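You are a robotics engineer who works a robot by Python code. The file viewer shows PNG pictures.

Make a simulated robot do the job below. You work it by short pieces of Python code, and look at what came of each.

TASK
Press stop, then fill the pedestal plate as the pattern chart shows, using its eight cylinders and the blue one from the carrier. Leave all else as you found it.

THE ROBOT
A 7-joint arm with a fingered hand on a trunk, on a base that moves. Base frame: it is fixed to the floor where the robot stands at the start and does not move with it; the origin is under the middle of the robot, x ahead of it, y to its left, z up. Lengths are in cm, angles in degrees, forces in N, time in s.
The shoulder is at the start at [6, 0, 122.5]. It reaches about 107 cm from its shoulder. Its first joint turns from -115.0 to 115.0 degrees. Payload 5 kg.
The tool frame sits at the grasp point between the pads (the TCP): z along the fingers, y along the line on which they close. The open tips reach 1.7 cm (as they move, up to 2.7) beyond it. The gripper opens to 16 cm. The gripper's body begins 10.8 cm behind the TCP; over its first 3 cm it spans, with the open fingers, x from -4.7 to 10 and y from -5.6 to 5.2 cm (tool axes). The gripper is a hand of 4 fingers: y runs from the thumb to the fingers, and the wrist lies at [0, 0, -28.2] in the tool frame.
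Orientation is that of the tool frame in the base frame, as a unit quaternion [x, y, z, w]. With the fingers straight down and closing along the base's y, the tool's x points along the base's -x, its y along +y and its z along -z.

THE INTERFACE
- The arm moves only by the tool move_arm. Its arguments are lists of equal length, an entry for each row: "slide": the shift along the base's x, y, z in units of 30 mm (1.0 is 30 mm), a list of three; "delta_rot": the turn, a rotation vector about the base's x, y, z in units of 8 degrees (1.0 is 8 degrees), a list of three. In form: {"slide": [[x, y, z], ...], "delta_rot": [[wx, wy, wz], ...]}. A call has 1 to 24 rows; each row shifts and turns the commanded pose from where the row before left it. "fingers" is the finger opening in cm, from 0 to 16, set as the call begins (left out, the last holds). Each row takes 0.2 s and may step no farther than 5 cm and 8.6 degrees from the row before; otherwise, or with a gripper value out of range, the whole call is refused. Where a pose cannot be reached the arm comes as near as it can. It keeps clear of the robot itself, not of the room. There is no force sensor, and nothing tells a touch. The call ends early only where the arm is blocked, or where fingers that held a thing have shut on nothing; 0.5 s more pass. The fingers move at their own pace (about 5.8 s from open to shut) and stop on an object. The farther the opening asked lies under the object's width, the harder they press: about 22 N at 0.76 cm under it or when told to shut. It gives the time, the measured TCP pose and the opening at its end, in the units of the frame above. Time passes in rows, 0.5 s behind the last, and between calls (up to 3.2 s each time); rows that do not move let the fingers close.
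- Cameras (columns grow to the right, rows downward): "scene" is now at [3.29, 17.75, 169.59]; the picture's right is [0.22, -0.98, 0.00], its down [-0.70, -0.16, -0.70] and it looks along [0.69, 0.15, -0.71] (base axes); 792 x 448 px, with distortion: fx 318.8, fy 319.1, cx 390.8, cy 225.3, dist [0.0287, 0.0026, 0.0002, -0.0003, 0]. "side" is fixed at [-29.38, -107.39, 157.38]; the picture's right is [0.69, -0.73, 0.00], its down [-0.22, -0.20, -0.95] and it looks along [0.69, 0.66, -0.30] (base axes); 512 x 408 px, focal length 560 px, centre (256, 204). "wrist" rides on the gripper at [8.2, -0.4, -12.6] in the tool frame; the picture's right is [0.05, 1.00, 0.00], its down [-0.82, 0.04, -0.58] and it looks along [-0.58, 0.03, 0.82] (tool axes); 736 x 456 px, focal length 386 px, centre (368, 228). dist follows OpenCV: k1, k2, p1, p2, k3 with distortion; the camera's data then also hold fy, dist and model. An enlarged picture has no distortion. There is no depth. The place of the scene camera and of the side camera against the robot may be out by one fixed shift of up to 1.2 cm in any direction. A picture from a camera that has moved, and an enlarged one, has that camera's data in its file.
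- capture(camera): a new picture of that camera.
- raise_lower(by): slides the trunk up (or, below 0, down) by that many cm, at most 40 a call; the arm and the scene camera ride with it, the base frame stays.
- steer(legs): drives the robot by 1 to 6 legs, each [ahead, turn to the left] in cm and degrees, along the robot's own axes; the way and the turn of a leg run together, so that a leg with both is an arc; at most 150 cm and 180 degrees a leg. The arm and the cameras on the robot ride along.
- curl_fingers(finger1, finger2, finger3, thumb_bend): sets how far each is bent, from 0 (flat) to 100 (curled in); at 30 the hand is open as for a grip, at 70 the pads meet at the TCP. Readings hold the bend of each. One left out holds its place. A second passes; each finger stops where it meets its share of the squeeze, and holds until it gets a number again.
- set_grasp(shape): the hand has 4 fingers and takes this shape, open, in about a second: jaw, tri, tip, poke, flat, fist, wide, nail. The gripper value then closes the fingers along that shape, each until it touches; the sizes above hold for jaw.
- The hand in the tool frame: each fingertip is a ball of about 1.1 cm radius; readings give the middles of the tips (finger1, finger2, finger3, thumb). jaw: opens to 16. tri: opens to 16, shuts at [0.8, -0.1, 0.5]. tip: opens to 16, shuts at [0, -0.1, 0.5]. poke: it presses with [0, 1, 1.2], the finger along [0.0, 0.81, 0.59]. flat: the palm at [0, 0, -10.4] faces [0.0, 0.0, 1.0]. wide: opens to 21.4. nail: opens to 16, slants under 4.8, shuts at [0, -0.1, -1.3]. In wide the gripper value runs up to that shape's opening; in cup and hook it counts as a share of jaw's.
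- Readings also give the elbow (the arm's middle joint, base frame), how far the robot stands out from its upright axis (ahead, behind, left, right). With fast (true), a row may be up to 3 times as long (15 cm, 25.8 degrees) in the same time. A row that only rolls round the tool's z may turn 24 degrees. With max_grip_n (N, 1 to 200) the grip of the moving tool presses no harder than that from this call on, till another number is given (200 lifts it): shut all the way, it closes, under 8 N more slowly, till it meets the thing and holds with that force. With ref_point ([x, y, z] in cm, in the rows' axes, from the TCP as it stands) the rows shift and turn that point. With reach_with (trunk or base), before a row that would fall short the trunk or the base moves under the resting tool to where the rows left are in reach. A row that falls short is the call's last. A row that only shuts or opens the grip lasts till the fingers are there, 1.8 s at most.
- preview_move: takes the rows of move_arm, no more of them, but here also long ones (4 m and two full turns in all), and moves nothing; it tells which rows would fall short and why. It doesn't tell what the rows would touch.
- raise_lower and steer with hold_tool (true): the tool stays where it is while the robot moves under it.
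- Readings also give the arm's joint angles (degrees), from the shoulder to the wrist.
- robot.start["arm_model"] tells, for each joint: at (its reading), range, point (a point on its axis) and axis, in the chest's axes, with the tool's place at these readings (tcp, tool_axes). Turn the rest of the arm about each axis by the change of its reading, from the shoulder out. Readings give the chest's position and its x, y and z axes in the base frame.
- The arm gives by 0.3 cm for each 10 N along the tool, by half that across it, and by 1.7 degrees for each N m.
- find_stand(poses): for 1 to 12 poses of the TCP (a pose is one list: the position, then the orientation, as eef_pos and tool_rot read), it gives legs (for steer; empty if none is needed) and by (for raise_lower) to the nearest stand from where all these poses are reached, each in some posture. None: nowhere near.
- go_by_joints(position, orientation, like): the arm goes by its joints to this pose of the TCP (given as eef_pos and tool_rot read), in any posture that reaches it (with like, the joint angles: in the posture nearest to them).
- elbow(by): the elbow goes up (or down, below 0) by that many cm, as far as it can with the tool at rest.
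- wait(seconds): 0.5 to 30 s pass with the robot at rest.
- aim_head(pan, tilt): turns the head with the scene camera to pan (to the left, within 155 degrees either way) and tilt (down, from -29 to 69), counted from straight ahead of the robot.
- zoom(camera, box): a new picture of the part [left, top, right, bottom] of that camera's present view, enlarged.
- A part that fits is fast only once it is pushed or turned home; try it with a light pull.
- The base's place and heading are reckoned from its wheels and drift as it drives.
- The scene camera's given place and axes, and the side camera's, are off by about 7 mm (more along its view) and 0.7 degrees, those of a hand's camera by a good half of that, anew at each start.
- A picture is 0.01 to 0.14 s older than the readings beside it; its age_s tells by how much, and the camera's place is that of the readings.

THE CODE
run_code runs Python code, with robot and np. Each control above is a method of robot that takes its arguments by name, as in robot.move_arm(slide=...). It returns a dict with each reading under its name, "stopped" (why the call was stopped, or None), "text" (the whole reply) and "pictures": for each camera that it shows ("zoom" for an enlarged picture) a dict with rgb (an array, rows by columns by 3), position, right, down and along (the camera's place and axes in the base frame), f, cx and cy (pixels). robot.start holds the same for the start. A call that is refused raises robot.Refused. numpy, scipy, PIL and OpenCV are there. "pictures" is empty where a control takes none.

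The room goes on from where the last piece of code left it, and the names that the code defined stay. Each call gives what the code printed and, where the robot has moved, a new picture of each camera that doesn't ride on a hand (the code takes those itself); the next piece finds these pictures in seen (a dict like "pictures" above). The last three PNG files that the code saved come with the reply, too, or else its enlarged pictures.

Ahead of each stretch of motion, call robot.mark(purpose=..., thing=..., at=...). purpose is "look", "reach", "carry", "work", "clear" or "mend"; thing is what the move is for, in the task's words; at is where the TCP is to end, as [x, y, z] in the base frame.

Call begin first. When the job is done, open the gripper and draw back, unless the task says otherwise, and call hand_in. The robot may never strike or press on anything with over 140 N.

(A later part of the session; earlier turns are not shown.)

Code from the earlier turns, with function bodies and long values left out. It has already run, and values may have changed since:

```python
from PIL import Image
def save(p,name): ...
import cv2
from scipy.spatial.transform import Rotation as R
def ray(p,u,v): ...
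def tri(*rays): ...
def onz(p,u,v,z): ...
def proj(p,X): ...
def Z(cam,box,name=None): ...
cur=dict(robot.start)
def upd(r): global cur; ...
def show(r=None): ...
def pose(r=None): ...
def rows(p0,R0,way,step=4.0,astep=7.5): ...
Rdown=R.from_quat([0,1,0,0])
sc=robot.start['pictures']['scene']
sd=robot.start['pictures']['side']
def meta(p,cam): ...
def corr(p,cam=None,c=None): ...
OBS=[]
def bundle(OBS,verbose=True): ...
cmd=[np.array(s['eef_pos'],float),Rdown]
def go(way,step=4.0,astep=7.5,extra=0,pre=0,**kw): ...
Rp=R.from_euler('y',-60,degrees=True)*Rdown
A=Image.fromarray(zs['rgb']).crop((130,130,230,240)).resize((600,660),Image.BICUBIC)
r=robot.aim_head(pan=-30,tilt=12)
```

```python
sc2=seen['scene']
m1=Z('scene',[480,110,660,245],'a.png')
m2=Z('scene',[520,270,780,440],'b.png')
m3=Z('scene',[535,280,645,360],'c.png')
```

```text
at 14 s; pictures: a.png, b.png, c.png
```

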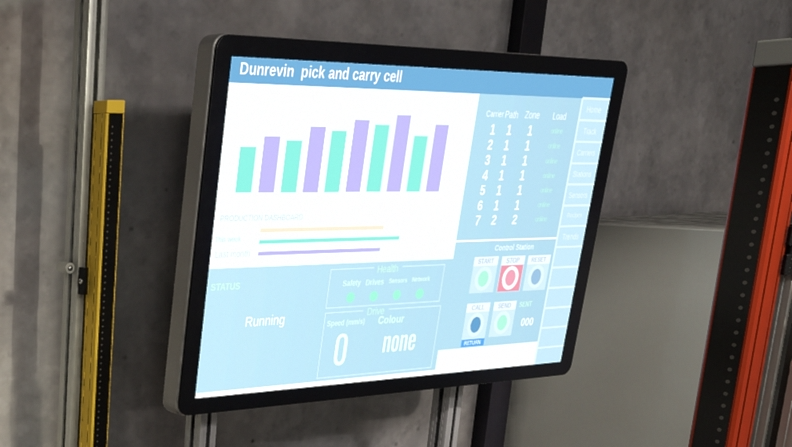

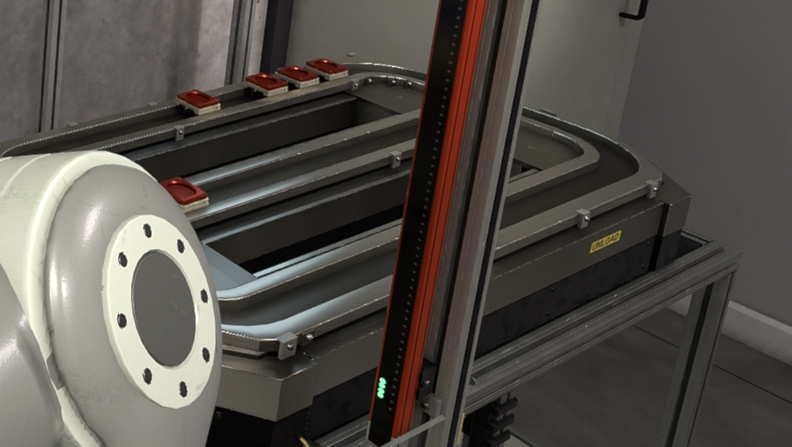

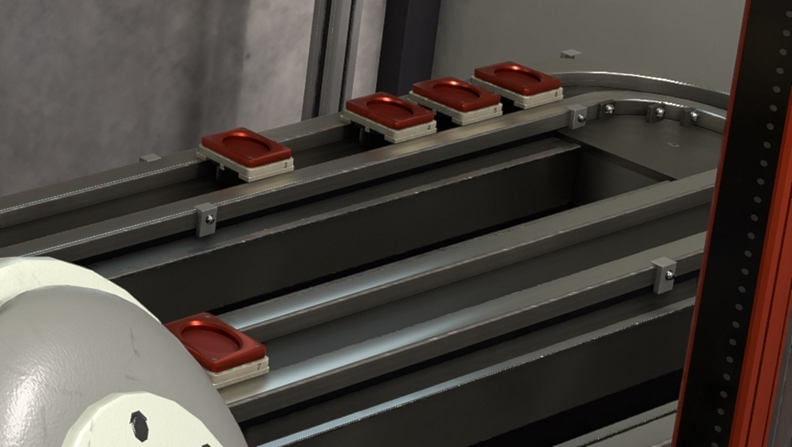

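```python
Rp2=Rp*R.from_euler('z',90,degrees=True)
way=[([44.3,23.8,130.6],Rp2,3.0),([47.4,23.7,130.55],None,0.8)]
S,D=rows(*cmd,way,astep=8.3)
t=robot.preview_move(slide=S,delta_rot=D)['text'];print(t)
if t.startswith('every'):
    robot.mark(purpose='mend',thing='stop button',at=[47.4,23.7,130.55])
    r=go(way,astep=8.3,extra=2);show()
    a=Z('side',[75,100,135,170],'a.png')
    c=robot.capture(camera='wrist');save(c['pictures']['wrist'],'b.png')
    m1=Z('scene',[480,110,660,245],'c.png')
```

```text
every row is in reach
fingertips at the last pose, as now bent (base frame): [[44.8, 26.7, 133.8], [44.7, 23.7, 133.9], [44.7, 20.7, 133.8], [47.8, 23.7, 130.4]]
rows 17 stopped None err [-1.06  0.15  0.34] [-0.14  0.49 -0.08] w 0.0
stopped : None
time_s : 17.4
eef_pos : [46.34, 23.85, 130.89]
tool_rot : [0.614, 0.614, 0.35, 0.352]
gripper_width : 0.0
shape : poke
bend : [80.0, 80.0, 80.0, 34.0]
fingertips : [[3.04, 1.45, -3.87], [-0.06, 1.49, -3.99], [-2.98, 1.44, -3.87], [0.06, -0.25, 0.51]]
joint angles : [36.9, 51.0, 122.2, 135.8, -141.4, 123.2, 63.8]
elbow : [31.0, -14.46, 148.65]
robot x, y, heading : [-0.01, 0.04, -0.2]
chest position : [-0.28, -0.16, 122.55]
at 17 s; pictures: scene, side, a.png, b.png, c.png
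```

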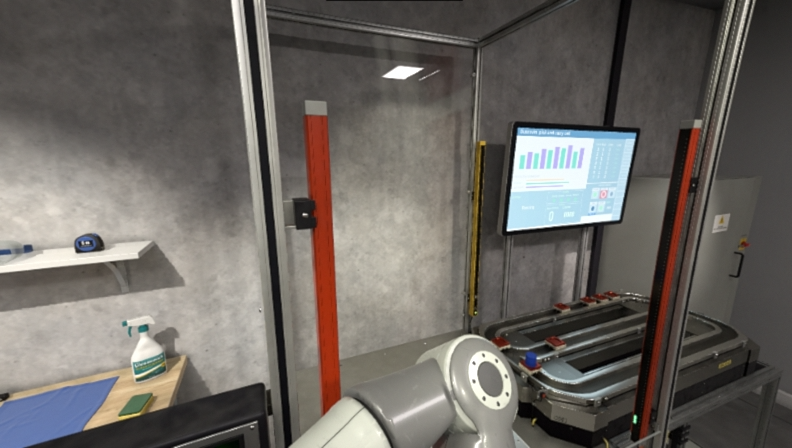

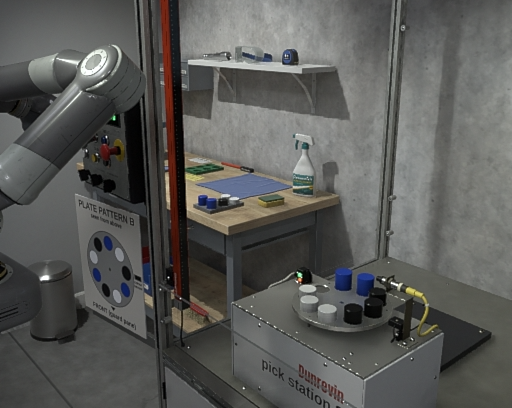

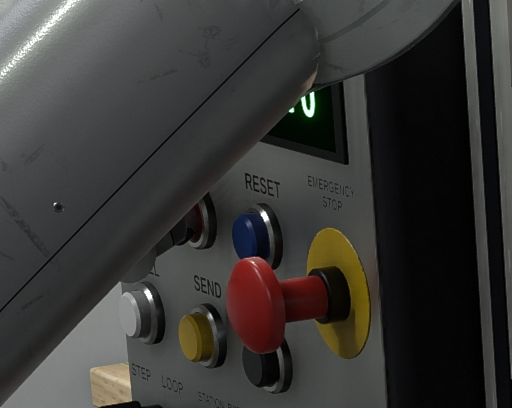

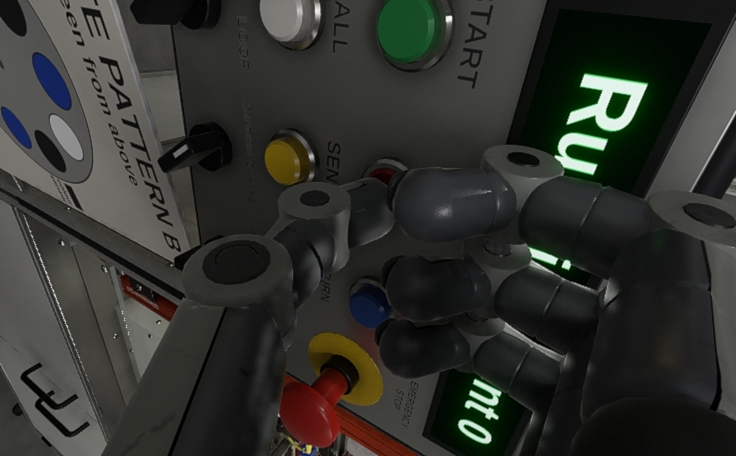

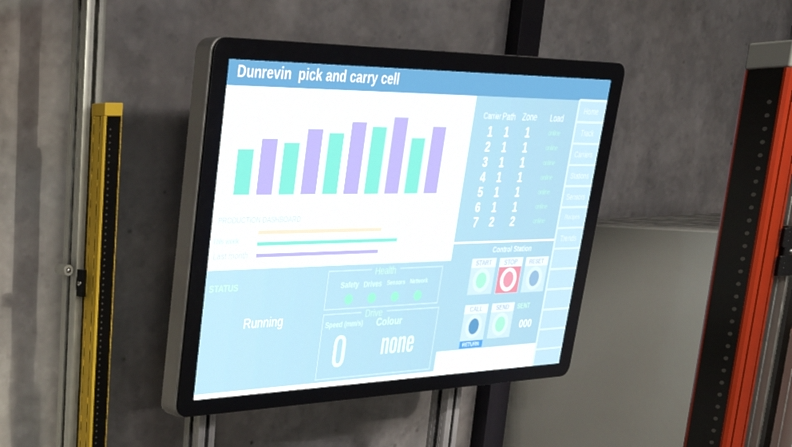

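```python
a=Z('side',[75,110,135,170])
B=Image.fromarray(a['rgb']).crop((130,130,230,240)).resize((600,660),Image.BICUBIC)
im=np.concatenate([np.array(A),np.array(B)],1)
Image.fromarray((255*(im/255.)**0.6).astype(np.uint8)).save('a.png')
b=Z('wrist',[250,110,450,235],'b.png')
sc3=seen['scene']
car1=Z('scene',[480,320,612,395],'c.png')
```

```text
at 17 s; pictures: a.png, b.png, c.png
```

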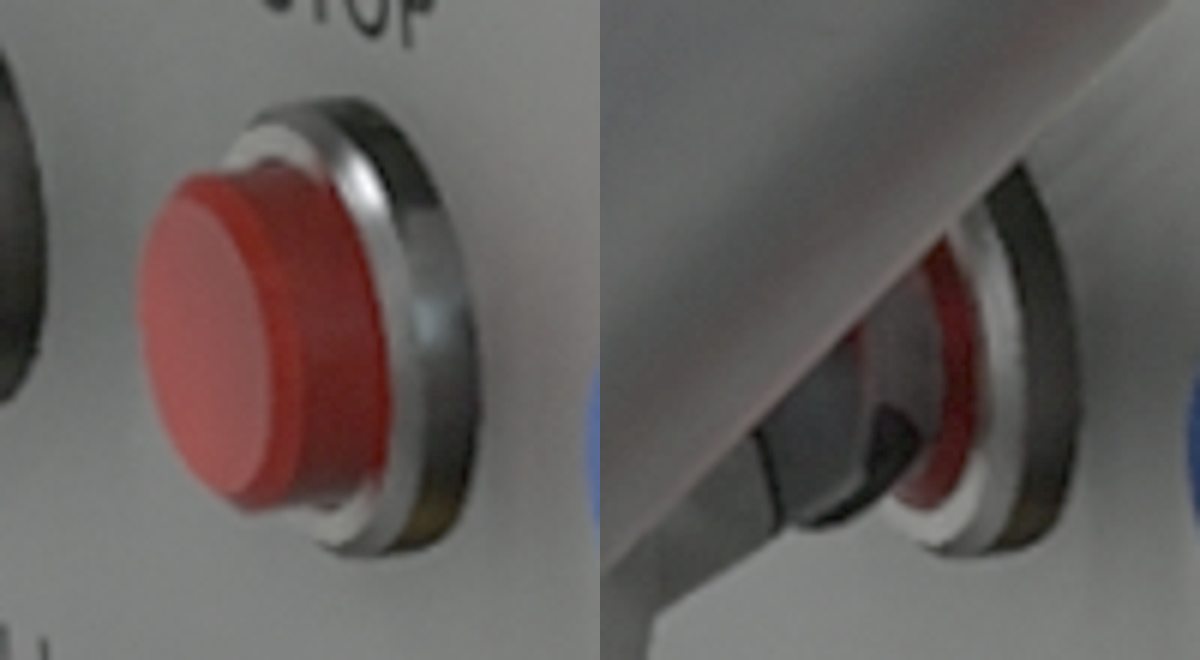

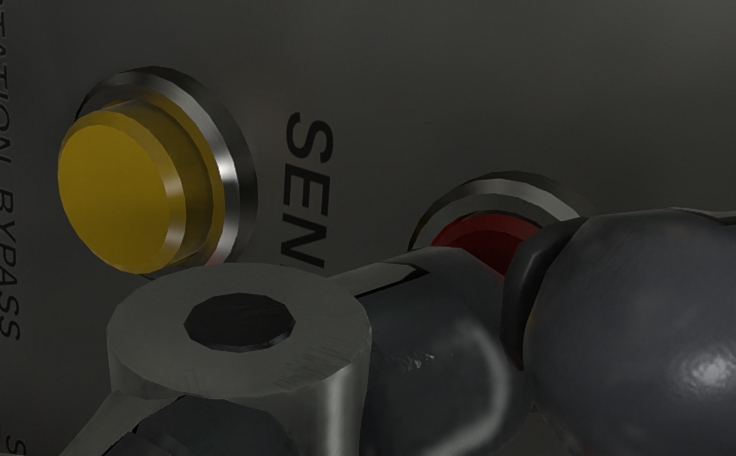

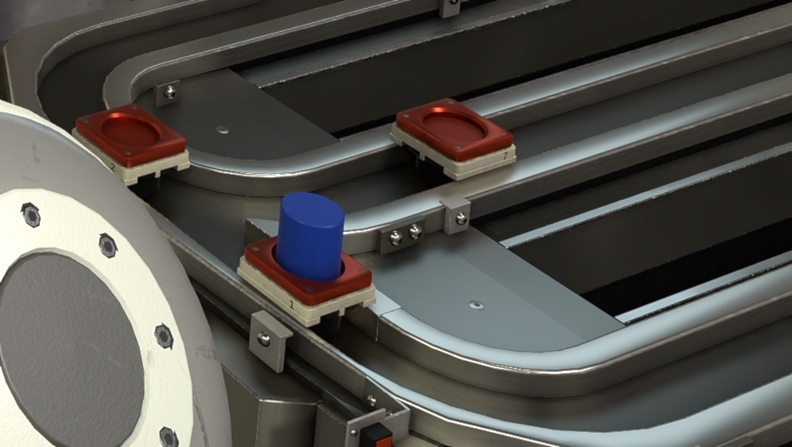

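```python
robot.mark(purpose='work',thing='stop button',at=[46.8,23.7,130.6])
r=go([([46.8,23.7,130.6],None,0.8)],extra=10);show()
c=robot.capture(camera='wrist');save(c['pictures']['wrist'],'b.png')
m1=Z('scene',[480,110,660,245],'c.png')
```

```text
rows 11 stopped None err [-0.45  0.05  0.01] [-0.15  0.42  0.1 ] w 0.0
stopped : None
time_s : 19.7
eef_pos : [46.35, 23.75, 130.61]
tool_rot : [0.613, 0.615, 0.351, 0.352]
gripper_width : 0.0
shape : poke
bend : [80.0, 80.0, 80.0, 35.0]
fingertips : [[3.04, 1.45, -3.87], [-0.06, 1.49, -3.99], [-2.98, 1.44, -3.87], [0.07, -0.02, 0.45]]
joint angles : [36.9, 51.0, 122.2, 136.2, -141.4, 123.2, 64.2]
elbow : [31.0, -14.46, 148.65]
robot x, y, heading : [0.0, 0.04, -0.2]
chest position : [-0.11, 0.1, 122.47]
at 20 s; pictures: scene, side, b.png, c.png
```

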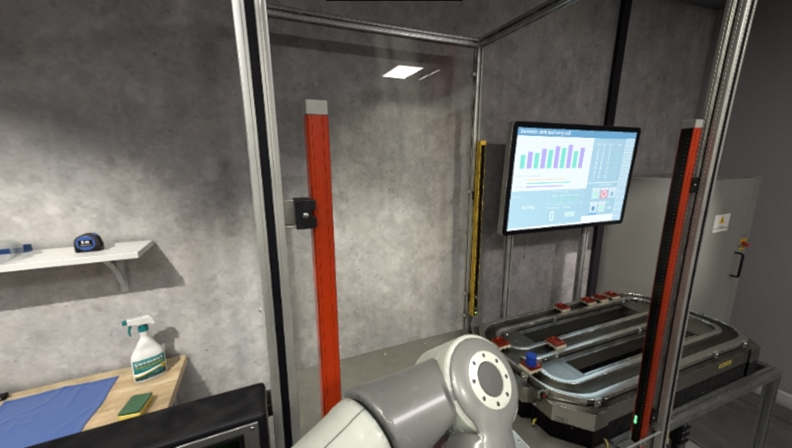

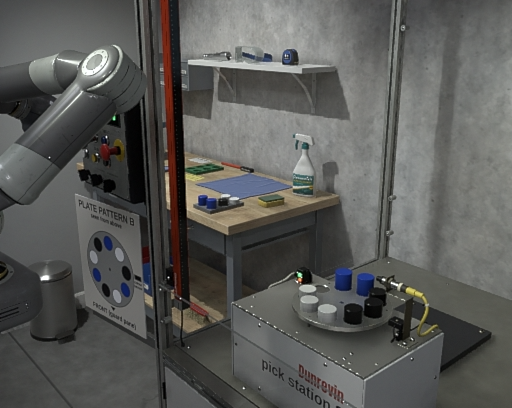

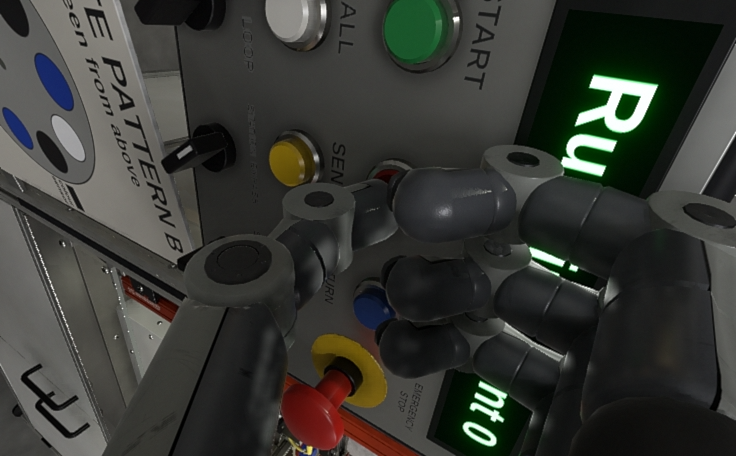

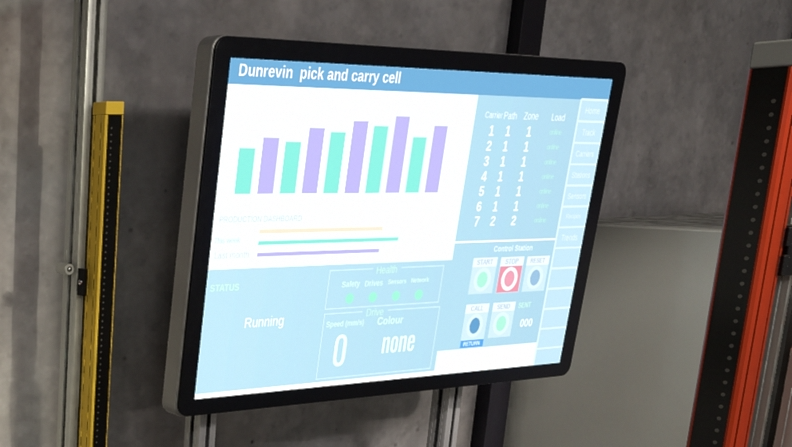

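```python
th=np.radians(-6.0);U=np.array([np.cos(th),np.sin(th),0]);V=np.array([-np.sin(th),np.cos(th),0])
def onplane(p,u,v,n,d0):
    o,d=ray(p,u,v);return o+d*(d0-o@n)/(d@n)
scC=corr(sc,'scene');sdC=corr(sd,'side');sc3C=corr(sc3,'scene')
print('ped corner top',tri(ray(scC,572,315),ray(sdC,233,303)))
print('ped corner bottom',tri(ray(scC,564,348),ray(sdC,234,374)))
print('pane top left',tri(ray(scC,501,316),ray(sdC,164,284)))
print('post foot',onz(scC,451,415,0))
pl=tri(ray(scC,501,316),ray(sdC,164,284))[0]
for nm,u,v in [('Rpost',680,400),('Rpost top',742,5),('Lpost',262,200),('Lcurtain top',317,102),('Rcurtain top',692,122),('Rcurtain in',634,410)]:
    print(nm,onplane(sc3C,u,v,U,pl@U),onplane(sc3C,u,v,U,pl@U+5))
for z in (85,90,95,100): print('carrier',onz(corr(car1,'scene'),312,210,z))
print(proj(sdC,[[80,-80,95]]))
ps=Z('side',[280,250,420,350],'a.png')
_=Z('side',[150,250,330,400],'b.png')
_=Z('scene',[500,360,700,448],'c.png')
```

```text
ped corner top (array([ 57.12, -18.34,  92.96]), [1.38, 1.38])
ped corner bottom (array([ 55.36, -21.53,  76.15]), [0.26, 0.26])
pane top left (array([50.98,  0.3 , 94.5 ]), [0.76, 0.76])
post foot [51.6   1.83  0.  ]
Rpost [  38.83 -115.27   99.47] [  42.47 -128.42   91.43]
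Rpost top [  39.88 -105.25  210.33] [  43.64 -117.35  213.94]
Lpost [ 51.36   3.95 170.48] [ 56.32   3.31 169.9 ]
Lcurtain top [ 50.5   -4.26 183.79] [ 55.37  -5.76 184.61]
Rcurtain top [ 40.92 -95.39 184.05] [  44.78 -106.47  184.89]
Rcurtain in [ 41.3  -91.78 103.66] [  45.2  -102.47   96.06]
carrier [  90.54 -114.06   85.  ]
carrier [  85.8  -107.24   90.  ]
carrier [  81.05 -100.42   95.  ]
carrier [ 76.3  -93.61 100.  ]
[[524.95 360.74]]
at 20 s; pictures: a.png, b.png, c.png
```

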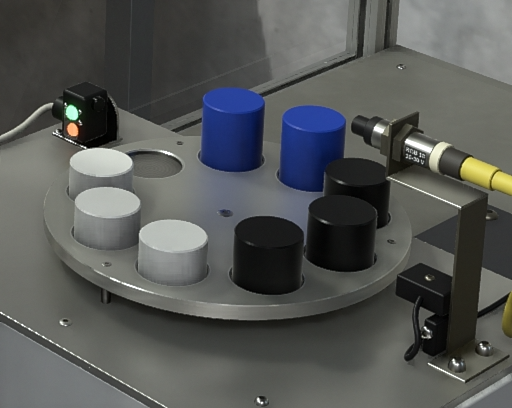

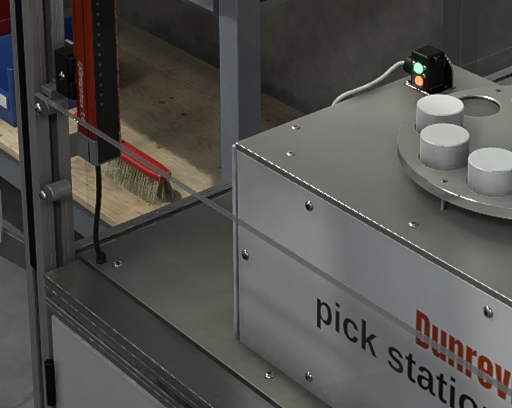

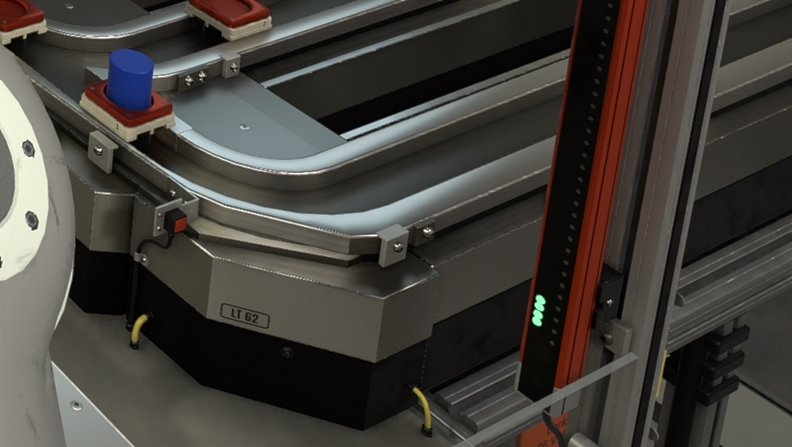

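```python
zz=Z('scene',[480,290,760,448]);m=meta(zz,'scene')
for k in ('position','right','down','along'): m[k]=sc[k]
zs5=Z('side',[150,250,330,400]);ms=meta(zs5,'side')
for i,(a_,b_) in enumerate([((456,118),(309,205)),((308,133),(245,255)),((369,196),(308,377)),((320,200),(269,375)),((599,122),(412,224))]):
    OBS.append((m,'screw%d'%i,*a_,2));OBS.append((ms,'screw%d'%i,*b_,1.5))
P=bundle(OBS)
psC=corr(ps,'side')
for z in (96,97,98):
    c=onz(psC,226,213,z);print(z,c,'empty',onz(psC,148,164,z),np.linalg.norm(onz(psC,148,164,z)-c))
    b=onz(psC,233,158,z);dep=(b-psC['position'])@psC['along'];o,d=ray(psC,233,130)
    print(' blue dia',62/ps['f']*dep/np.hypot(1,(233-ps['cx'])/ps['f']))
Image.fromarray(car1['rgb']).crop((230,170,390,330)).resize((800,800),Image.BICUBIC).save('a.png')
ch=Z('side',[60,180,200,350],'b.png')
```

```text
wrist [-0.13  0.04 -0.58  0.   -0.07  0.11] [0.16 0.13 0.14 0.31 0.32 0.27]
side [ 0.84 -0.52  0.03  0.08  0.12 -0.34] [0.81 0.74 0.96 0.31 0.31 0.32]
scene [-0.39 -0.18  0.63  0.18 -0.59  0.05] [0.64 0.41 0.36 0.4  0.62 0.25]
call [ 48.62  30.21 125.09] [0.11 0.12 0.11]
reset [ 47.23  17.33 130.64] [0.1  0.12 0.09]
return [ 47.27  17.34 125.07] [0.14 0.13 0.12]
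screw0 [ 53.81 -31.55  94.34] [0.56 0.54 0.5 ]
screw1 [ 54.76 -23.03  85.65] [0.56 0.54 0.53]
screw2 [ 53.82 -31.62  77.78] [0.65 0.6  0.65]
screw3 [ 53.16 -27.55  76.29] [0.63 0.59 0.64]
screw4 [ 54.67 -41.78  96.36] [0.64 0.59 0.55]
send [ 47.96  23.77 125.08] [0.11 0.12 0.1 ]
start [ 48.54  30.21 130.6 ] [0.32 0.11 0.32]
stop [ 47.92  23.78 130.58] [0.11 0.12 0.11]
rms 0.4058414055563273 []
96 [ 73.21 -40.25  96.  ] empty [ 75.47 -32.2   96.  ] 8.354964666867026
 blue dia 4.2215296645050655
97 [ 71.56 -41.34  97.  ] empty [ 73.79 -33.43  97.  ] 8.219908616411931
 blue dia 4.153289624468969
98 [ 69.92 -42.43  98.  ] empty [ 72.1  -34.65  98.  ] 8.084852565956803
 blue dia 4.085049584432872
at 20 s; pictures: a.png, b.png
```

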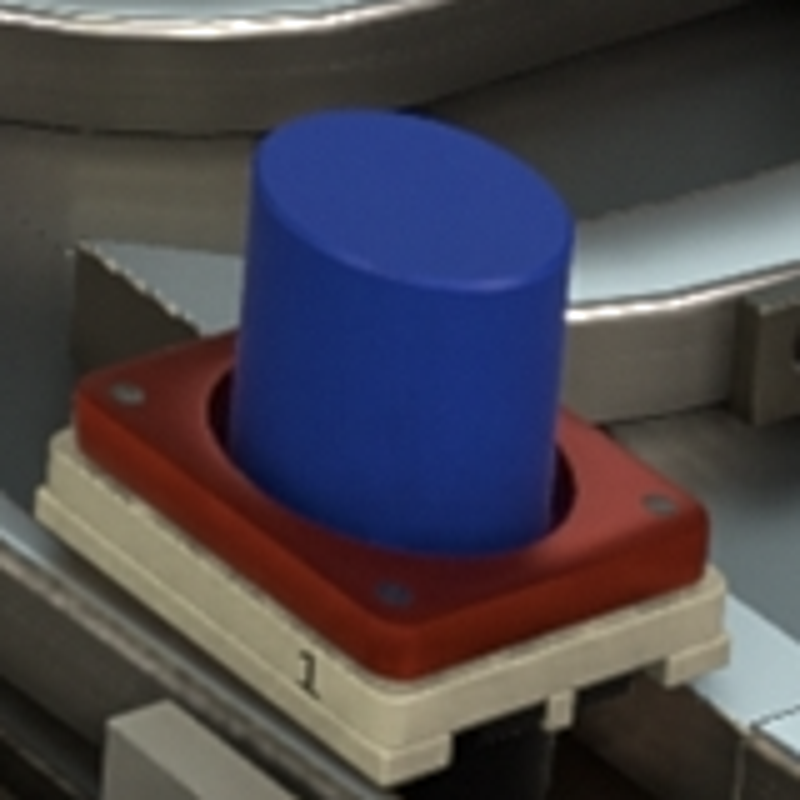

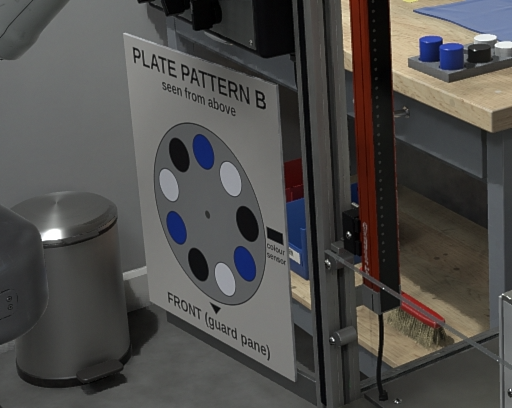

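```python
cC=corr(car1,'scene')
def az(p,u,v): o,d=ray(p,u,v);return np.arctan2(d[1],d[0])
a1=az(cC,230+241/5,170+300/5);a2=az(cC,230+562/5,170+380/5)
dist=2/np.sin((a1-a2)/2);o,d=ray(cC,230+413/5,170+198/5);print(dist,o+d*dist/np.hypot(*d[:2]))
# chart on its plane
chC=corr(ch,'side')
d0=47.0
c0=onplane(chC,207,214,U,d0)
for nm,u,v in [('black',247,223),('white',231,180),('blue',203,151),('black',179,155),('white',169,185),('blue',177,227),('black',198,264),('white',225,279),('blue',245,263),('sensor',274,236),('front',216,309)]:
    q=onplane(chC,u,v,U,d0)-c0;print(nm,round(np.degrees(np.arctan2(q[2],-q@V))%360),round(np.linalg.norm(q),1))
c=onz(psC,226,213,99.2);print(c)
for nm,u,v,h in [('empty',148,164,0),('white',101,162,2.5),('white',107,202,2.5),('white',173,236,2.5),('black',268,232,3.5),('black',342,212,3.5),('black',357,173,3.5),('blue',313,119,4.5),('blue',233,100,4.5)]:
    q=onz(psC,u,v,99.2+h)-c;print(nm,round(np.degrees(np.arctan2(q@U,-q@V))%360),round(np.hypot(*q[:2]),1))
def Ry(psi): return R.from_euler('z',psi-90,degrees=True)*Rdown
print(robot.find_stand(poses=[[72,-36,101]+Ry(80).as_quat().tolist(),[75,-41,110]+Ry(45).as_quat().tolist(),[78,-96,97]+Ry(44).as_quat().tolist()])['text'])
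```

```text
128.17654078711269 [ 77.37 -95.15  99.08]
black 13 10.4
white 43 9.5
blue 88 8.1
black 139 8.5
white 177 10.1
blue 208 10.0
black 245 8.6
white 296 8.0
blue 341 9.4
sensor 10 16.5
front 272 12.3
[ 67.94 -43.75  99.2 ]
empty 170 7.9
white 216 7.9
white 254 8.5
white 290 8.9
black 325 9.2
black 360 8.7
black 38 7.7
blue 84 7.1
blue 129 7.0
legs: [[0.0, -82.9], [60.47, 0.0], [0.0, 82.9]]
by: 10.0
at 20 s; pictures: scene, side
```

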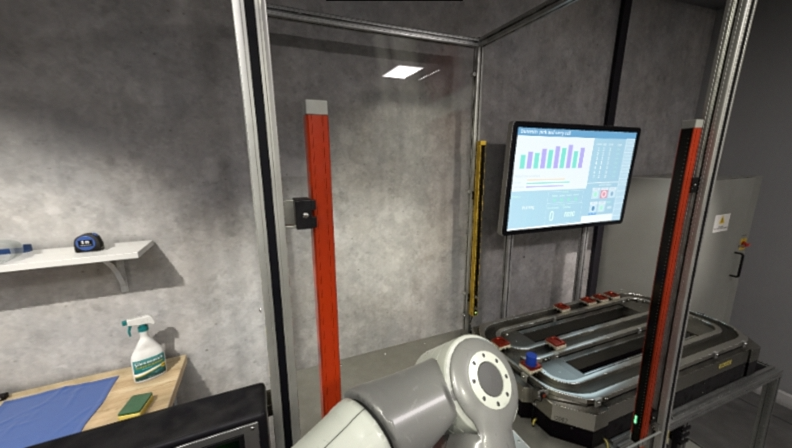

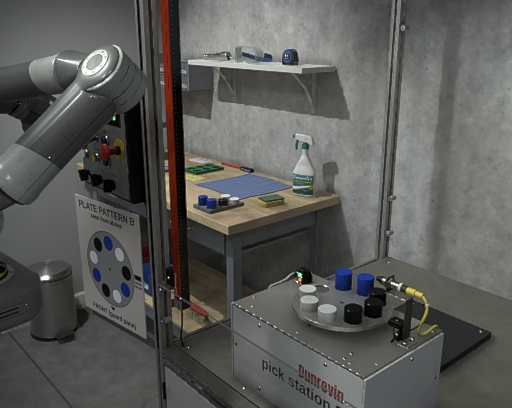

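```python
from scipy.spatial.transform import Slerp
def sl(Ra,Rb,t): return R.from_rotvec((Rb*Ra.inv()).as_rotvec()*t)*Ra
src=np.array([(247,223),(231,180),(203,151),(179,155),(169,185),(177,227),(198,264),(225,279),(245,263)],float)
dst=np.array([(np.cos(np.radians(40*i)),np.sin(np.radians(40*i))) for i in range(9)])
H,_=cv2.findHomography(src,dst)
for nm,q in [('sensor',(274,236)),('front',(216,309)),('centre',(207,214))]:
    q=cv2.perspectiveTransform(np.array([[q]],float),H)[0,0];print(nm,np.degrees(np.arctan2(q[1],q[0]))%360,np.hypot(*q))
Rtr=Ry(90)
way=[([43,23.7,131],None,4),([35,18,130],sl(Rp2,Rtr,0.35),4),([29,-6,124],Rtr,4)]
S,D=rows(*cmd,way,astep=8.3)
t=robot.preview_move(slide=S,delta_rot=D)['text'];print(t)
if t.startswith('every'):
    robot.mark(purpose='clear',thing='stop button',at=[29,-6,124])
    r=go(way,astep=8.3);print(r['text'])
    robot.mark(purpose='look',thing='way to the pedestal',at=[29,-6,124])
    r=robot.aim_head(pan=-30,tilt=55)
```

```text
sensor 356.6425858356527 1.6089402575175467
front 261.8290582901215 1.5614797262523887
centre 171.5577500890017 0.014075814240255008
would fall short: row 6, 7, 8, 9, 10, 11, 12, 13, 14, 15 (row 6: joint 3 at its end (1 is at the shoulder); short by 0.7 cm and 2.0 degrees; another posture of the arm reaches the last pose; with reach_with the robot looks for a place from which the rows are in reach)
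fingertips at the last pose, as now bent (base frame): [[26.0, -4.6, 128.0], [29.0, -4.5, 128.1], [32.0, -4.6, 128.0], [29.0, -6.0, 123.7]]
at 20 s; pictures: scene, side
```

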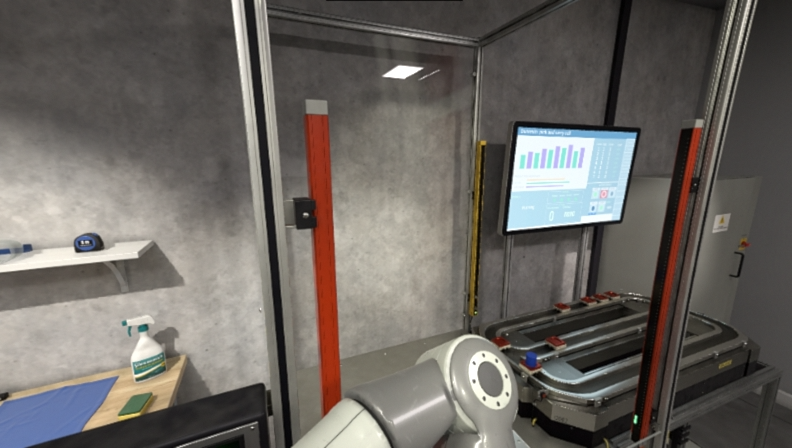

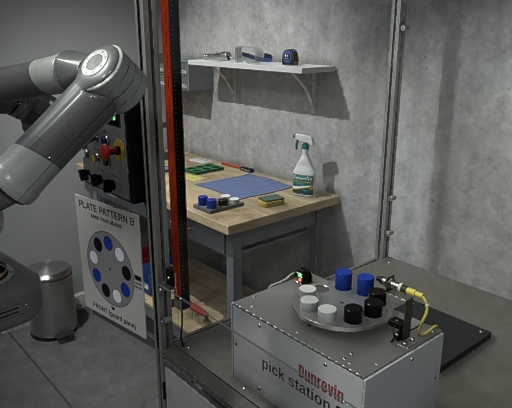

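```python
AM=robot.start['arm_model']
def fk(q,full=False):
    Rr=np.eye(3);t=np.zeros(3);ptsj=[];axs=[]
    for i in range(7):
        p_=np.array(AM['point'][i]);a_=np.array(AM['axis'][i]);a_=a_/np.linalg.norm(a_)
        ptsj.append(Rr@p_+t);axs.append(Rr@a_)
        Ri=R.from_rotvec(a_*np.radians(q[i]-AM['at'][i])).as_matrix()
        t=Rr@(p_-Ri@p_)+t;Rr=Rr@Ri
    tcp=Rr@np.array(AM['tcp'])+t;Rt_=Rr@np.array(AM['tool_axes']).T
    return (tcp,Rt_,np.array(ptsj),np.array(axs)) if full else (tcp,Rt_)
print(fk(cur['joint angles'],True)[::2])
cands={
'A':[([42,23.7,131],sl(Rp2,Rtr,0.08),4),([36,20,131],sl(Rp2,Rtr,0.75),4),([32,4,128],Rtr,4)],
'B':[([42,23.7,131],sl(Rp2,Rtr,0.08),4),([36,20,131],sl(Rp2,Rtr,0.75),4),([32,-6,128],Rtr,4)],
'C':[([42,23.7,131],sl(Rp2,Rtr,0.08),4),([31,14,130],Rtr,4)],
'D':[([42,23.7,131],sl(Rp2,Rtr,0.08),4),([32,8,130],Rtr,4)],
'E':[([42,23.7,131],sl(Rp2,Rtr,0.08),4),([31,12,122],Rtr,4)],
}
for k,way in cands.items():
    S,D=rows(*cmd,way,astep=8.3)
    print(k,len(S),robot.preview_move(slide=S,delta_rot=D)['text'].split('\n')[0])
```

```text
(array([46.57, 23.69,  8.04]), array([[  6.  ,  -0.02,  -9.99],
       [  6.  ,  -0.02,   0.01],
       [ 13.21,  -5.44,   7.31],
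       [ 31.  , -14.61,  25.99],
       [ 29.82,  -1.51,  26.78],
       [ 22.26,  23.75,  22.3 ],
       [ 28.3 ,  23.73,  18.77]]))
A 16 every row is in reach
B 18 every row is in reach
C 14 every row is in reach
D 14 every row is in reach
E 14 every row is in reach
at 20 s; pictures: scene, side
```

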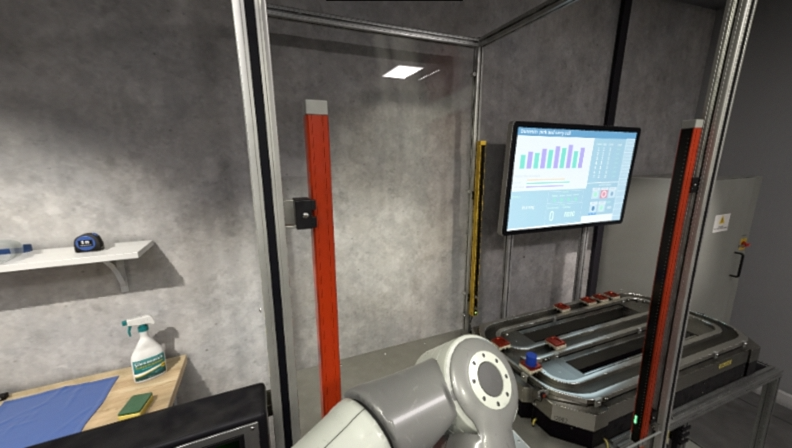

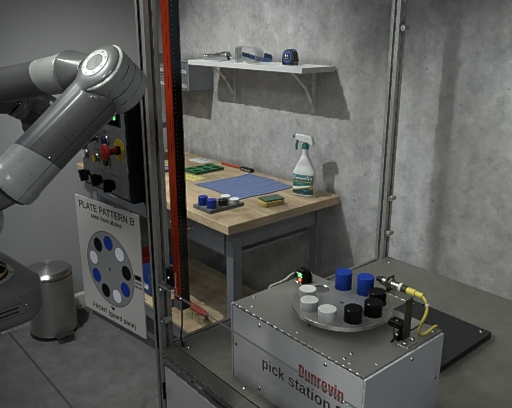

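```python
way=[([42,23.7,131],sl(Rp2,Rtr,0.075),4.9),([31,12,124],Rtr,4)]
S,D=rows(*cmd,way,astep=8.3)
t=robot.preview_move(slide=S,delta_rot=D)['text'];print(t)
if t.startswith('every'):
    robot.mark(purpose='clear',thing='stop button',at=[31,12,124])
    r=go(way,astep=8.3);print(r['text'])
    robot.mark(purpose='look',thing='way to the pedestal',at=[31,12,124])
    r=robot.aim_head(pan=-25,tilt=58)
```

```text
every row is in reach
fingertips at the last pose, as now bent (base frame): [[28.0, 13.4, 128.0], [31.0, 13.4, 128.1], [34.0, 13.3, 128.0], [31.0, 12.0, 123.7]]
rows 13 stopped None err [ 0.13 -0.04  0.17] [0.34 0.34 0.23] w 0.0
time_s: 22.8
eef_pos: [31.13, 11.96, 124.17]
tool_rot: [-0.002, 1.0, 0.003, -0.003]
gripper_width: 0.0
shape: poke
bend: [80.0, 80.0, 80.0, 35.0]
fingertips: [[3.04, 1.45, -3.87], [-0.06, 1.49, -3.99], [-2.98, 1.44, -3.87], [0.07, -0.02, 0.45]]
joint angles: [52.0, 67.7, 133.0, 128.9, -92.2, 131.7, -46.2]
elbow: [29.82, -25.67, 139.66]
joints allow a turn about the tool's z of: [230.0, -120.0]
trunk travel left (down, up): [-83.4, 15.6]
robot x, y, heading: [0.0, 0.04, -0.2]
stands out: [39.0, 30.2, 34.5, 34.5]
chest position: [-0.0, 0.05, 122.59]
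chest axes: [[1.0, 0.0, -0.0001], [0.0, 1.0, -0.0003], [0.0001, 0.0003, 1.0]]
head pan, tilt: [-29.9, 12.0]
at 24 s; pictures: scene, side
```

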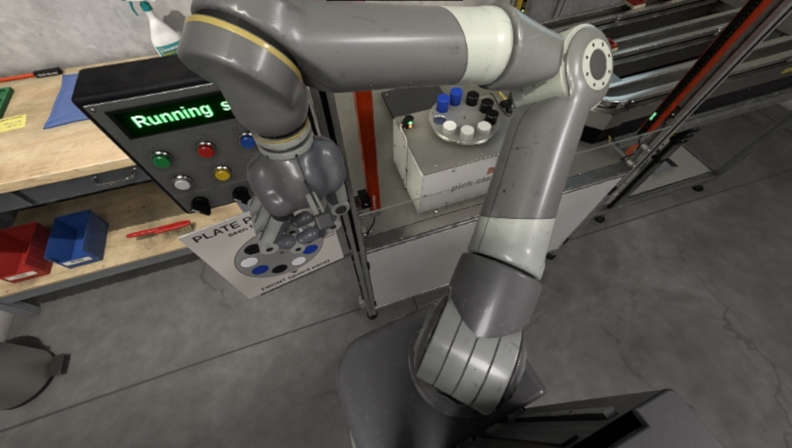

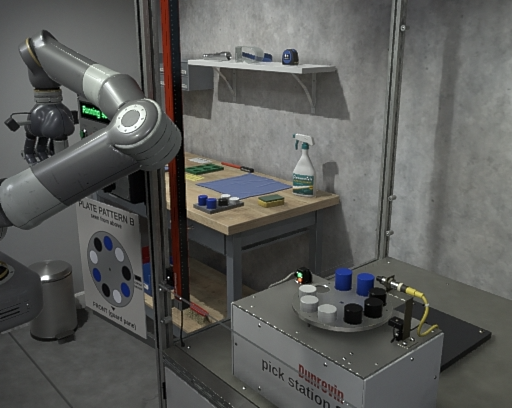

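```python
sc4=seen['scene'];sc4C=corr(sc4,'scene')
pc=Z('scene',[395,75,527,150],'a.png')
f1=Z('scene',[530,100,730,270],'b.png')
f2=Z('scene',[300,260,620,448],'c.png')
for nm,u,v in [('Lfoot',372,316),('foot2',600,220),('foot3',698,189)]: 
    q=onz(sc4C,u,v,0);print(nm,q,q@U,q@V)
for X in ([30,0,20],[30,30,20],[20,34,20],[0,34,20],[30,-30,20],[0,-34,20],[25,20,30]): print(X,proj(sc4C,X))
```

```text
Lfoot [51.05  2.37  0.  ] 50.52661883790882 7.690084781690732
foot2 [  47.08 -148.07    0.  ] 62.29603497490793 -142.3411390305043
foot3 [  39.57 -220.08    0.  ] 62.356656975720156 -214.74300228960007
[30, 0, 20] [[392.84 343.96]]
[30, 30, 20] [[327.88 375.77]]
[20, 34, 20] [[326.24 405.71]]
[0, 34, 20] [[343.23 463.51]]
[30, -30, 20] [[451.85 315.37]]
[0, -34, 20] [[497.42 377.27]]
[25, 20, 30] [[351.83 373.15]]
at 24 s; pictures: a.png, b.png, c.png
```

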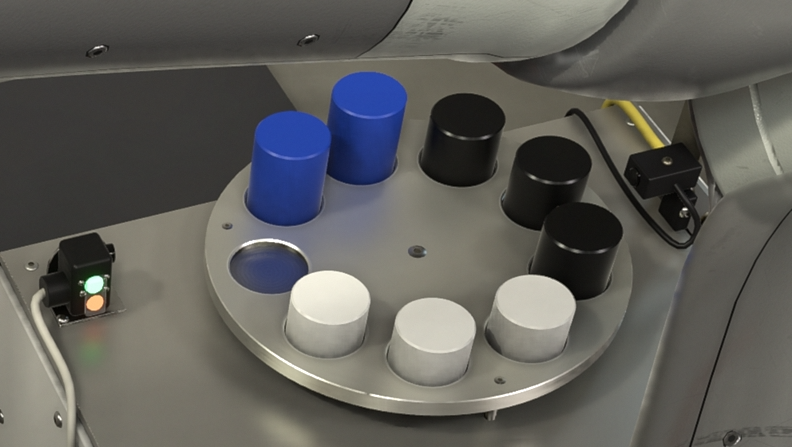

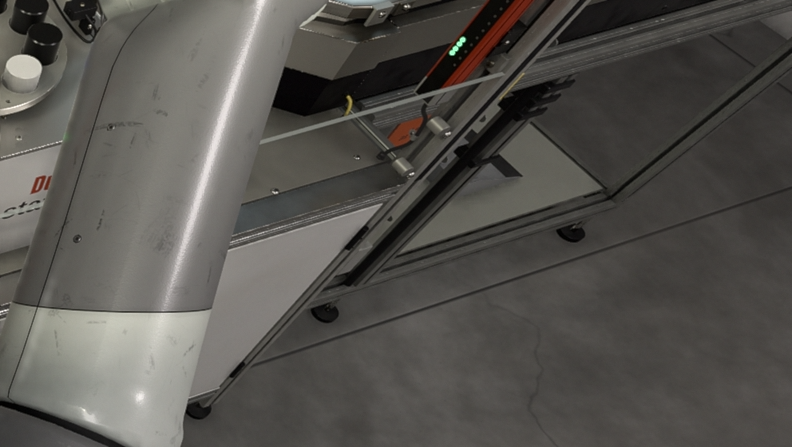

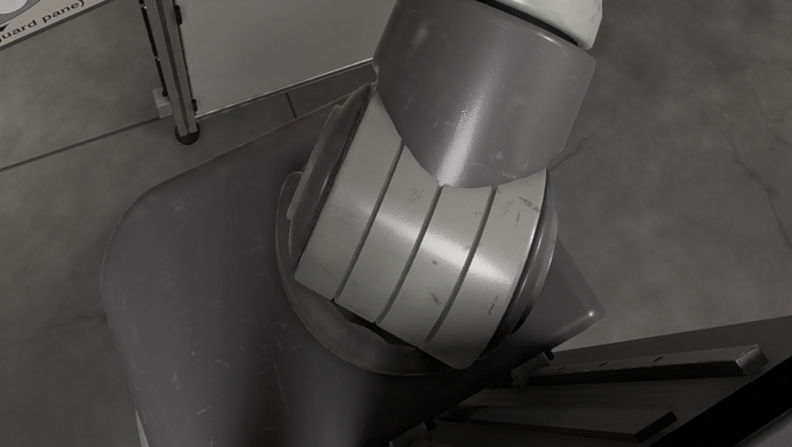

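```python
fe={'c120':((293,135),(233,100)),'c080':((368,95),(313,119)),'c040':((467,116),(357,173)),'c000':((552,160),(342,212)),'c320':((584,228),(268,232)),'c280':((536,301),(173,236)),'c240':((435,325),(107,202)),'c200':((330,297),(101,162)),'ctr':((417,251.5),(226,213)),'ps1':((227,226),(179,143)),'ps2':((499,380),(106,264))}
for n,(a_,b_) in fe.items():
    OBS.append((meta(pc,'scene'),n,*a_,1.5));OBS.append((meta(ps,'side'),n,*b_,1.5))
zb=Z('scene',[130,120,280,205],'a.png')
P=bundle(OBS)
for n in sorted(fe):
    q=P[n]-P['ctr'];print(n,round(np.degrees(np.arctan2(q[1],q[0])),1),round(np.hypot(*q[:2]),2),round(q[2],2))
pcC=corr(pc,'scene');psC=corr(ps,'side');zp=P['ctr'][2]
e=[onz(pcC,u,v,zp) for u,v in [(229,266),(309,266),(269,239),(269,294)]];print(np.array(e),np.linalg.norm(e[0]-e[1]),np.linalg.norm(e[2]-e[3]))
e=[onz(pcC,u,v,P['c240'][2]) for u,v in [(395,325),(476,325)]];print(np.linalg.norm(e[0]-e[1]))
f1C=corr(f1,'scene');q=onz(f1C,198,412,0);print('Rfoot',q,q@U,q@V)
_=Z('side',[360,265,440,345],'b.png')
```

```text
wrist [-0.12  0.02 -0.59  0.02 -0.05  0.17] [0.15 0.13 0.14 0.31 0.32 0.28]
side [ 0.64 -0.42  0.05  0.06  0.16 -0.18] [0.68 0.61 0.87 0.26 0.25 0.29]
scene [-0.16 -0.03  0.62  0.3  -0.83  0.22] [0.61 0.32 0.33 0.33 0.58 0.2 ]
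c000 [ 68.68 -51.22 101.47] [0.58 0.49 0.5 ]
c040 [ 73.74 -49.13 101.52] [0.61 0.49 0.5 ]
c080 [ 76.29 -44.22 102.73] [0.6  0.47 0.48]
c120 [ 75.07 -38.89 102.76] [0.56 0.44 0.45]
c200 [ 65.28 -35.76 100.68] [0.49 0.41 0.42]
c240 [ 61.19 -39.45 100.69] [0.47 0.43 0.42]
c280 [ 60.44 -44.95 100.73] [0.49 0.45 0.45]
c320 [ 63.32 -49.56 101.55] [0.53 0.48 0.47]
call [ 48.6   30.23 125.08] [0.11 0.12 0.11]
ctr [ 68.37 -43.25  98.62] [0.56 0.46 0.48]
ps1 [ 74.59 -35.11  98.61] [0.57 0.44 0.46]
ps2 [ 58.19 -41.82  98.59] [0.48 0.44 0.44]
reset [ 47.2   17.34 130.61] [0.1  0.12 0.09]
return [ 47.23  17.37 125.04] [0.14 0.12 0.12]
screw0 [ 53.81 -31.3   94.09] [0.54 0.52 0.45]
screw1 [ 54.77 -22.75  85.4 ] [0.55 0.51 0.48]
screw2 [ 53.85 -31.31  77.47] [0.64 0.56 0.59]
screw3 [ 53.19 -27.23  75.99] [0.63 0.55 0.58]
screw4 [ 54.69 -41.54  96.07] [0.61 0.56 0.5 ]
send [ 47.93  23.79 125.07] [0.1  0.11 0.1 ]
start [ 48.53  30.21 130.6 ] [0.32 0.11 0.32]
stop [ 47.9   23.79 130.56] [0.1  0.12 0.11]
rms 0.35191309421184297 []
c000 -87.7 7.97 2.85
c040 -47.5 7.96 2.9
c080 -6.9 7.98 4.1
c120 33.1 8.0 4.14
c200 112.4 8.11 2.06
c240 152.1 8.12 2.07
c280 -167.9 8.11 2.1
c320 -128.6 8.08 2.93
ctr 0.0 0.0 0.0
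ps1 52.6 10.25 -0.02
ps2 172.0 10.28 -0.03
[[ 71.66 -33.62  98.62]
 [ 69.81 -37.45  98.62]
 [ 72.63 -36.6   98.62]
 [ 68.81 -34.46  98.62]] 4.250465091351415 4.381170380583539
4.059494277707008
Rfoot [  39.88 -103.82    0.  ] 50.510196273254984 -99.0809483210805
at 24 s; pictures: a.png, b.png
```

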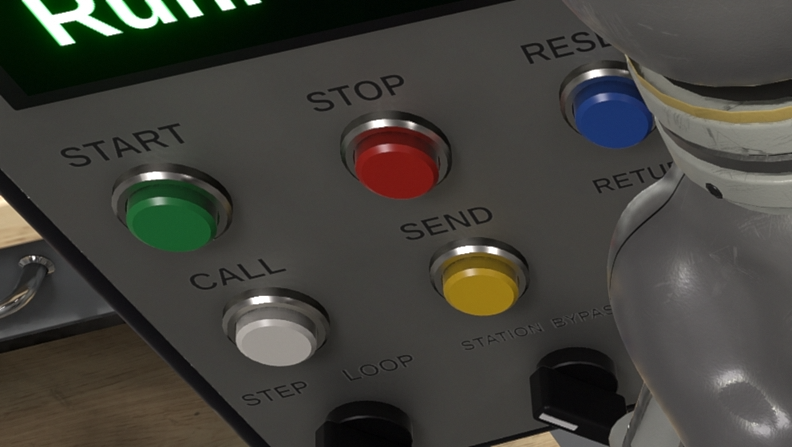

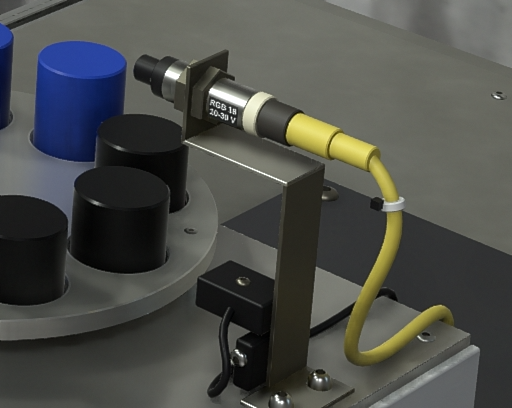

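```python
g1=Z('scene',[320,165,426,225],'a.png')
g2=Z('side',[140,250,228,320],'b.png')
g3=Z('scene',[570,80,730,170],'c.png')
sn=Z('side',[360,265,440,345]);snC=corr(sn,'side')
b0=onz(snC,290,394,96.1);print('bracket foot',b0,b0-P['ctr'])
dirn=(b0-P['ctr']);dirn[2]=0;dirn/=np.linalg.norm(dirn);nn=np.array([-dirn[1],dirn[0],0])
for nm,u,v in [('top',305,175),('L',206,133),('Ltop',208,58),('tip',142,67),('back',372,158),('cable',398,205),('cable2',440,312)]:
    q=onplane(snC,u,v,nn,b0@nn);print(nm,q,q-P['ctr'])
q=tri(ray(pcC,94,284),ray(psC,72,112));print('led',q,q[0]-P['ctr'])
q=tri(ray(pcC,84,246),ray(psC,85,90));print('led top',q,q[0]-P['ctr'])
```

```text
bracket foot [ 67.19 -60.48  96.1 ] [ -1.18 -17.22  -2.52]
top [ 67.2  -60.22 105.83] [ -1.16 -16.97   7.21]
L [ 67.52 -55.59 105.98] [ -0.85 -12.34   7.36]
Ltop [ 67.53 -55.39 109.25] [ -0.83 -12.14  10.63]
tip [ 67.75 -52.31 107.8 ] [-0.62 -9.06  9.17]
back [ 67.01 -63.02 107.62] [ -1.36 -19.77   8.99]
cable [ 66.92 -64.31 106.09] [ -1.44 -21.06   7.47]
cable2 [ 66.77 -66.51 102.37] [ -1.59 -23.26   3.75]
led (array([ 73.73, -26.63,  98.46]), [0.04, 0.04]) [ 5.37 16.63 -0.17]
led top (array([ 75.12, -26.68,  99.77]), [0.05, 0.05]) [ 6.76 16.57  1.14]
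at 24 s; pictures: a.png, b.png, c.png
```

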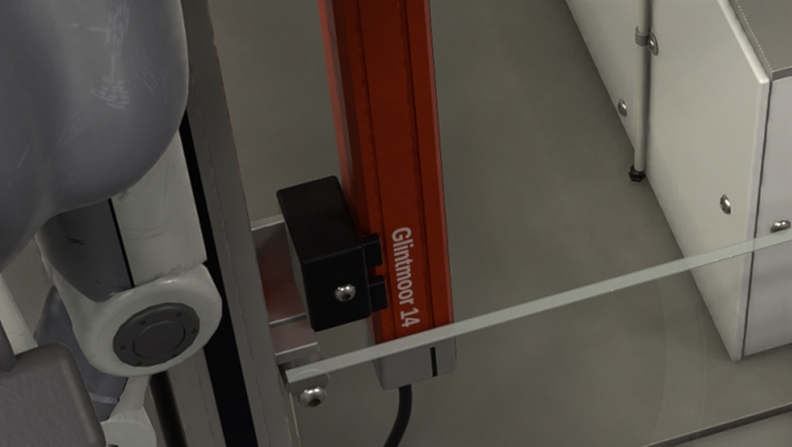

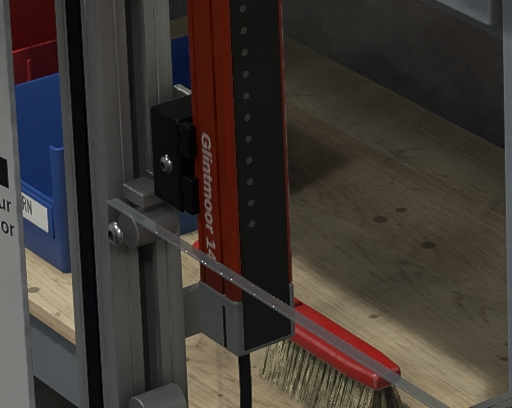

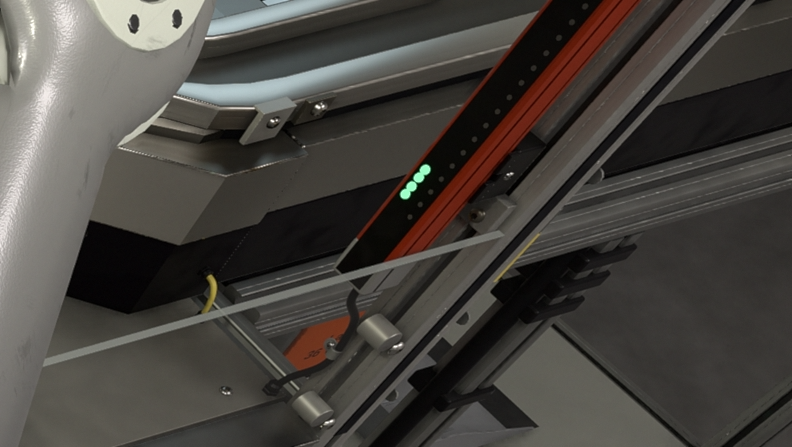

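```python
g1C,g2C,g3C=corr(g1,'scene'),corr(g2,'side'),corr(g3,'scene')
def uv(q): return np.array([q@U,q@V,q[2]])
q=tri(ray(g1C,455,371),ray(g2C,241,355));print('L curtain front inner bottom',q,uv(q[0]));zc_=q[0][2]
q=tri(ray(g1C,288,375),ray(g2C,114,201));print('pane corner',q,uv(q[0]));zp_=q[0][2]
for nm,u,v,z in [('R curtain front inner',358,293,zc_),('R curtain back inner',335,268,zc_),('pane R',502,234,zp_)]:
    q=onz(g3C,u,v,z);print(nm,q,uv(q))
cC=corr(car1,'scene')
a1=az(cC,230+241/5,170+300/5);a2=az(cC,230+562/5,170+380/5)
dist=2/np.sin((a1-a2)/2);o,d=ray(cC,230+413/5,170+198/5);CAR=o+d*dist/np.hypot(*d[:2]);print(CAR,uv(CAR),uv(P['ctr']))
print(uv(onz(g3C,127,313,76)), uv(onz(g3C,226,391,76)))
print(fk(cur['joint angles'],True)[2])
```

```text
L curtain front inner bottom (array([51.5 , -6.2 , 89.24]), [0.15, 0.15]) [51.87 -0.79 89.24]
pane corner (array([50.33,  0.77, 94.79]), [0.07, 0.07]) [49.97  6.02 94.79]
R curtain front inner [ 42.07 -97.18  89.24] [ 51.99 -92.25  89.24]
R curtain back inner [ 44.55 -97.69  89.24] [ 54.52 -92.5   89.24]
pane R [  39.2  -101.99   94.79] [ 49.65 -97.34  94.79]
[ 77.88 -94.9   98.97] [ 87.37 -86.24  98.97] [ 72.51 -35.87  98.62]
[ 65.  -91.4  76. ] [ 55.45 -93.16  76.  ]
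[[  6.    -0.02  -9.99]
 [  6.    -0.02   0.01]
 [ 12.61  -8.48   4.41]
 [ 29.69 -25.65  17.18]
 [ 32.05 -14.11  23.08]
 [ 31.16  11.74  29.86]
 [ 31.13  11.77  22.86]]
at 24 s; pictures: none, as the robot has not moved
```

```python
print('handle',uv(onplane(corr(sc,'scene'),640,437,U,46)))
robot.mark(purpose='reach',thing='pedestal plate',at=[34.7,-54.8,124])
r=upd(robot.elbow(by=16));print(r['text'])
tgt=9.5*U-63*V
hd=np.degrees(np.arctan2(tgt[1]-0.04,tgt[0]));print(tgt,hd)
```

```text
handle [ 46.   -39.17  60.82]
time_s: 26.5
eef_pos: [31.14, 11.91, 124.18]
tool_rot: [0.0, 1.0, 0.002, -0.003]
gripper_width: 0.0
shape: poke
bend: [80.0, 80.0, 80.0, 35.0]
fingertips: [[3.04, 1.45, -3.87], [-0.06, 1.49, -3.99], [-2.98, 1.44, -3.87], [0.07, -0.02, 0.45]]
joint angles: [91.2, 35.7, 137.8, 128.8, -52.1, 95.9, -62.4]
elbow: [8.38, -20.4, 155.61]
trunk travel left (down, up): [-83.4, 15.6]
robot x, y, heading: [0.0, 0.04, -0.2]
stands out: [37.4, 30.2, 34.5, 34.5]
chest position: [0.06, -0.0, 122.45]
chest axes: [[1.0, 0.0, -0.0003], [0.0, 1.0, 0.0002], [0.0003, -0.0002, 1.0]]
head pan, tilt: [-25.0, 58.0]
[  2.86 -63.65   0.  ] -87.42638259259597
at 27 s; pictures: scene, side
```

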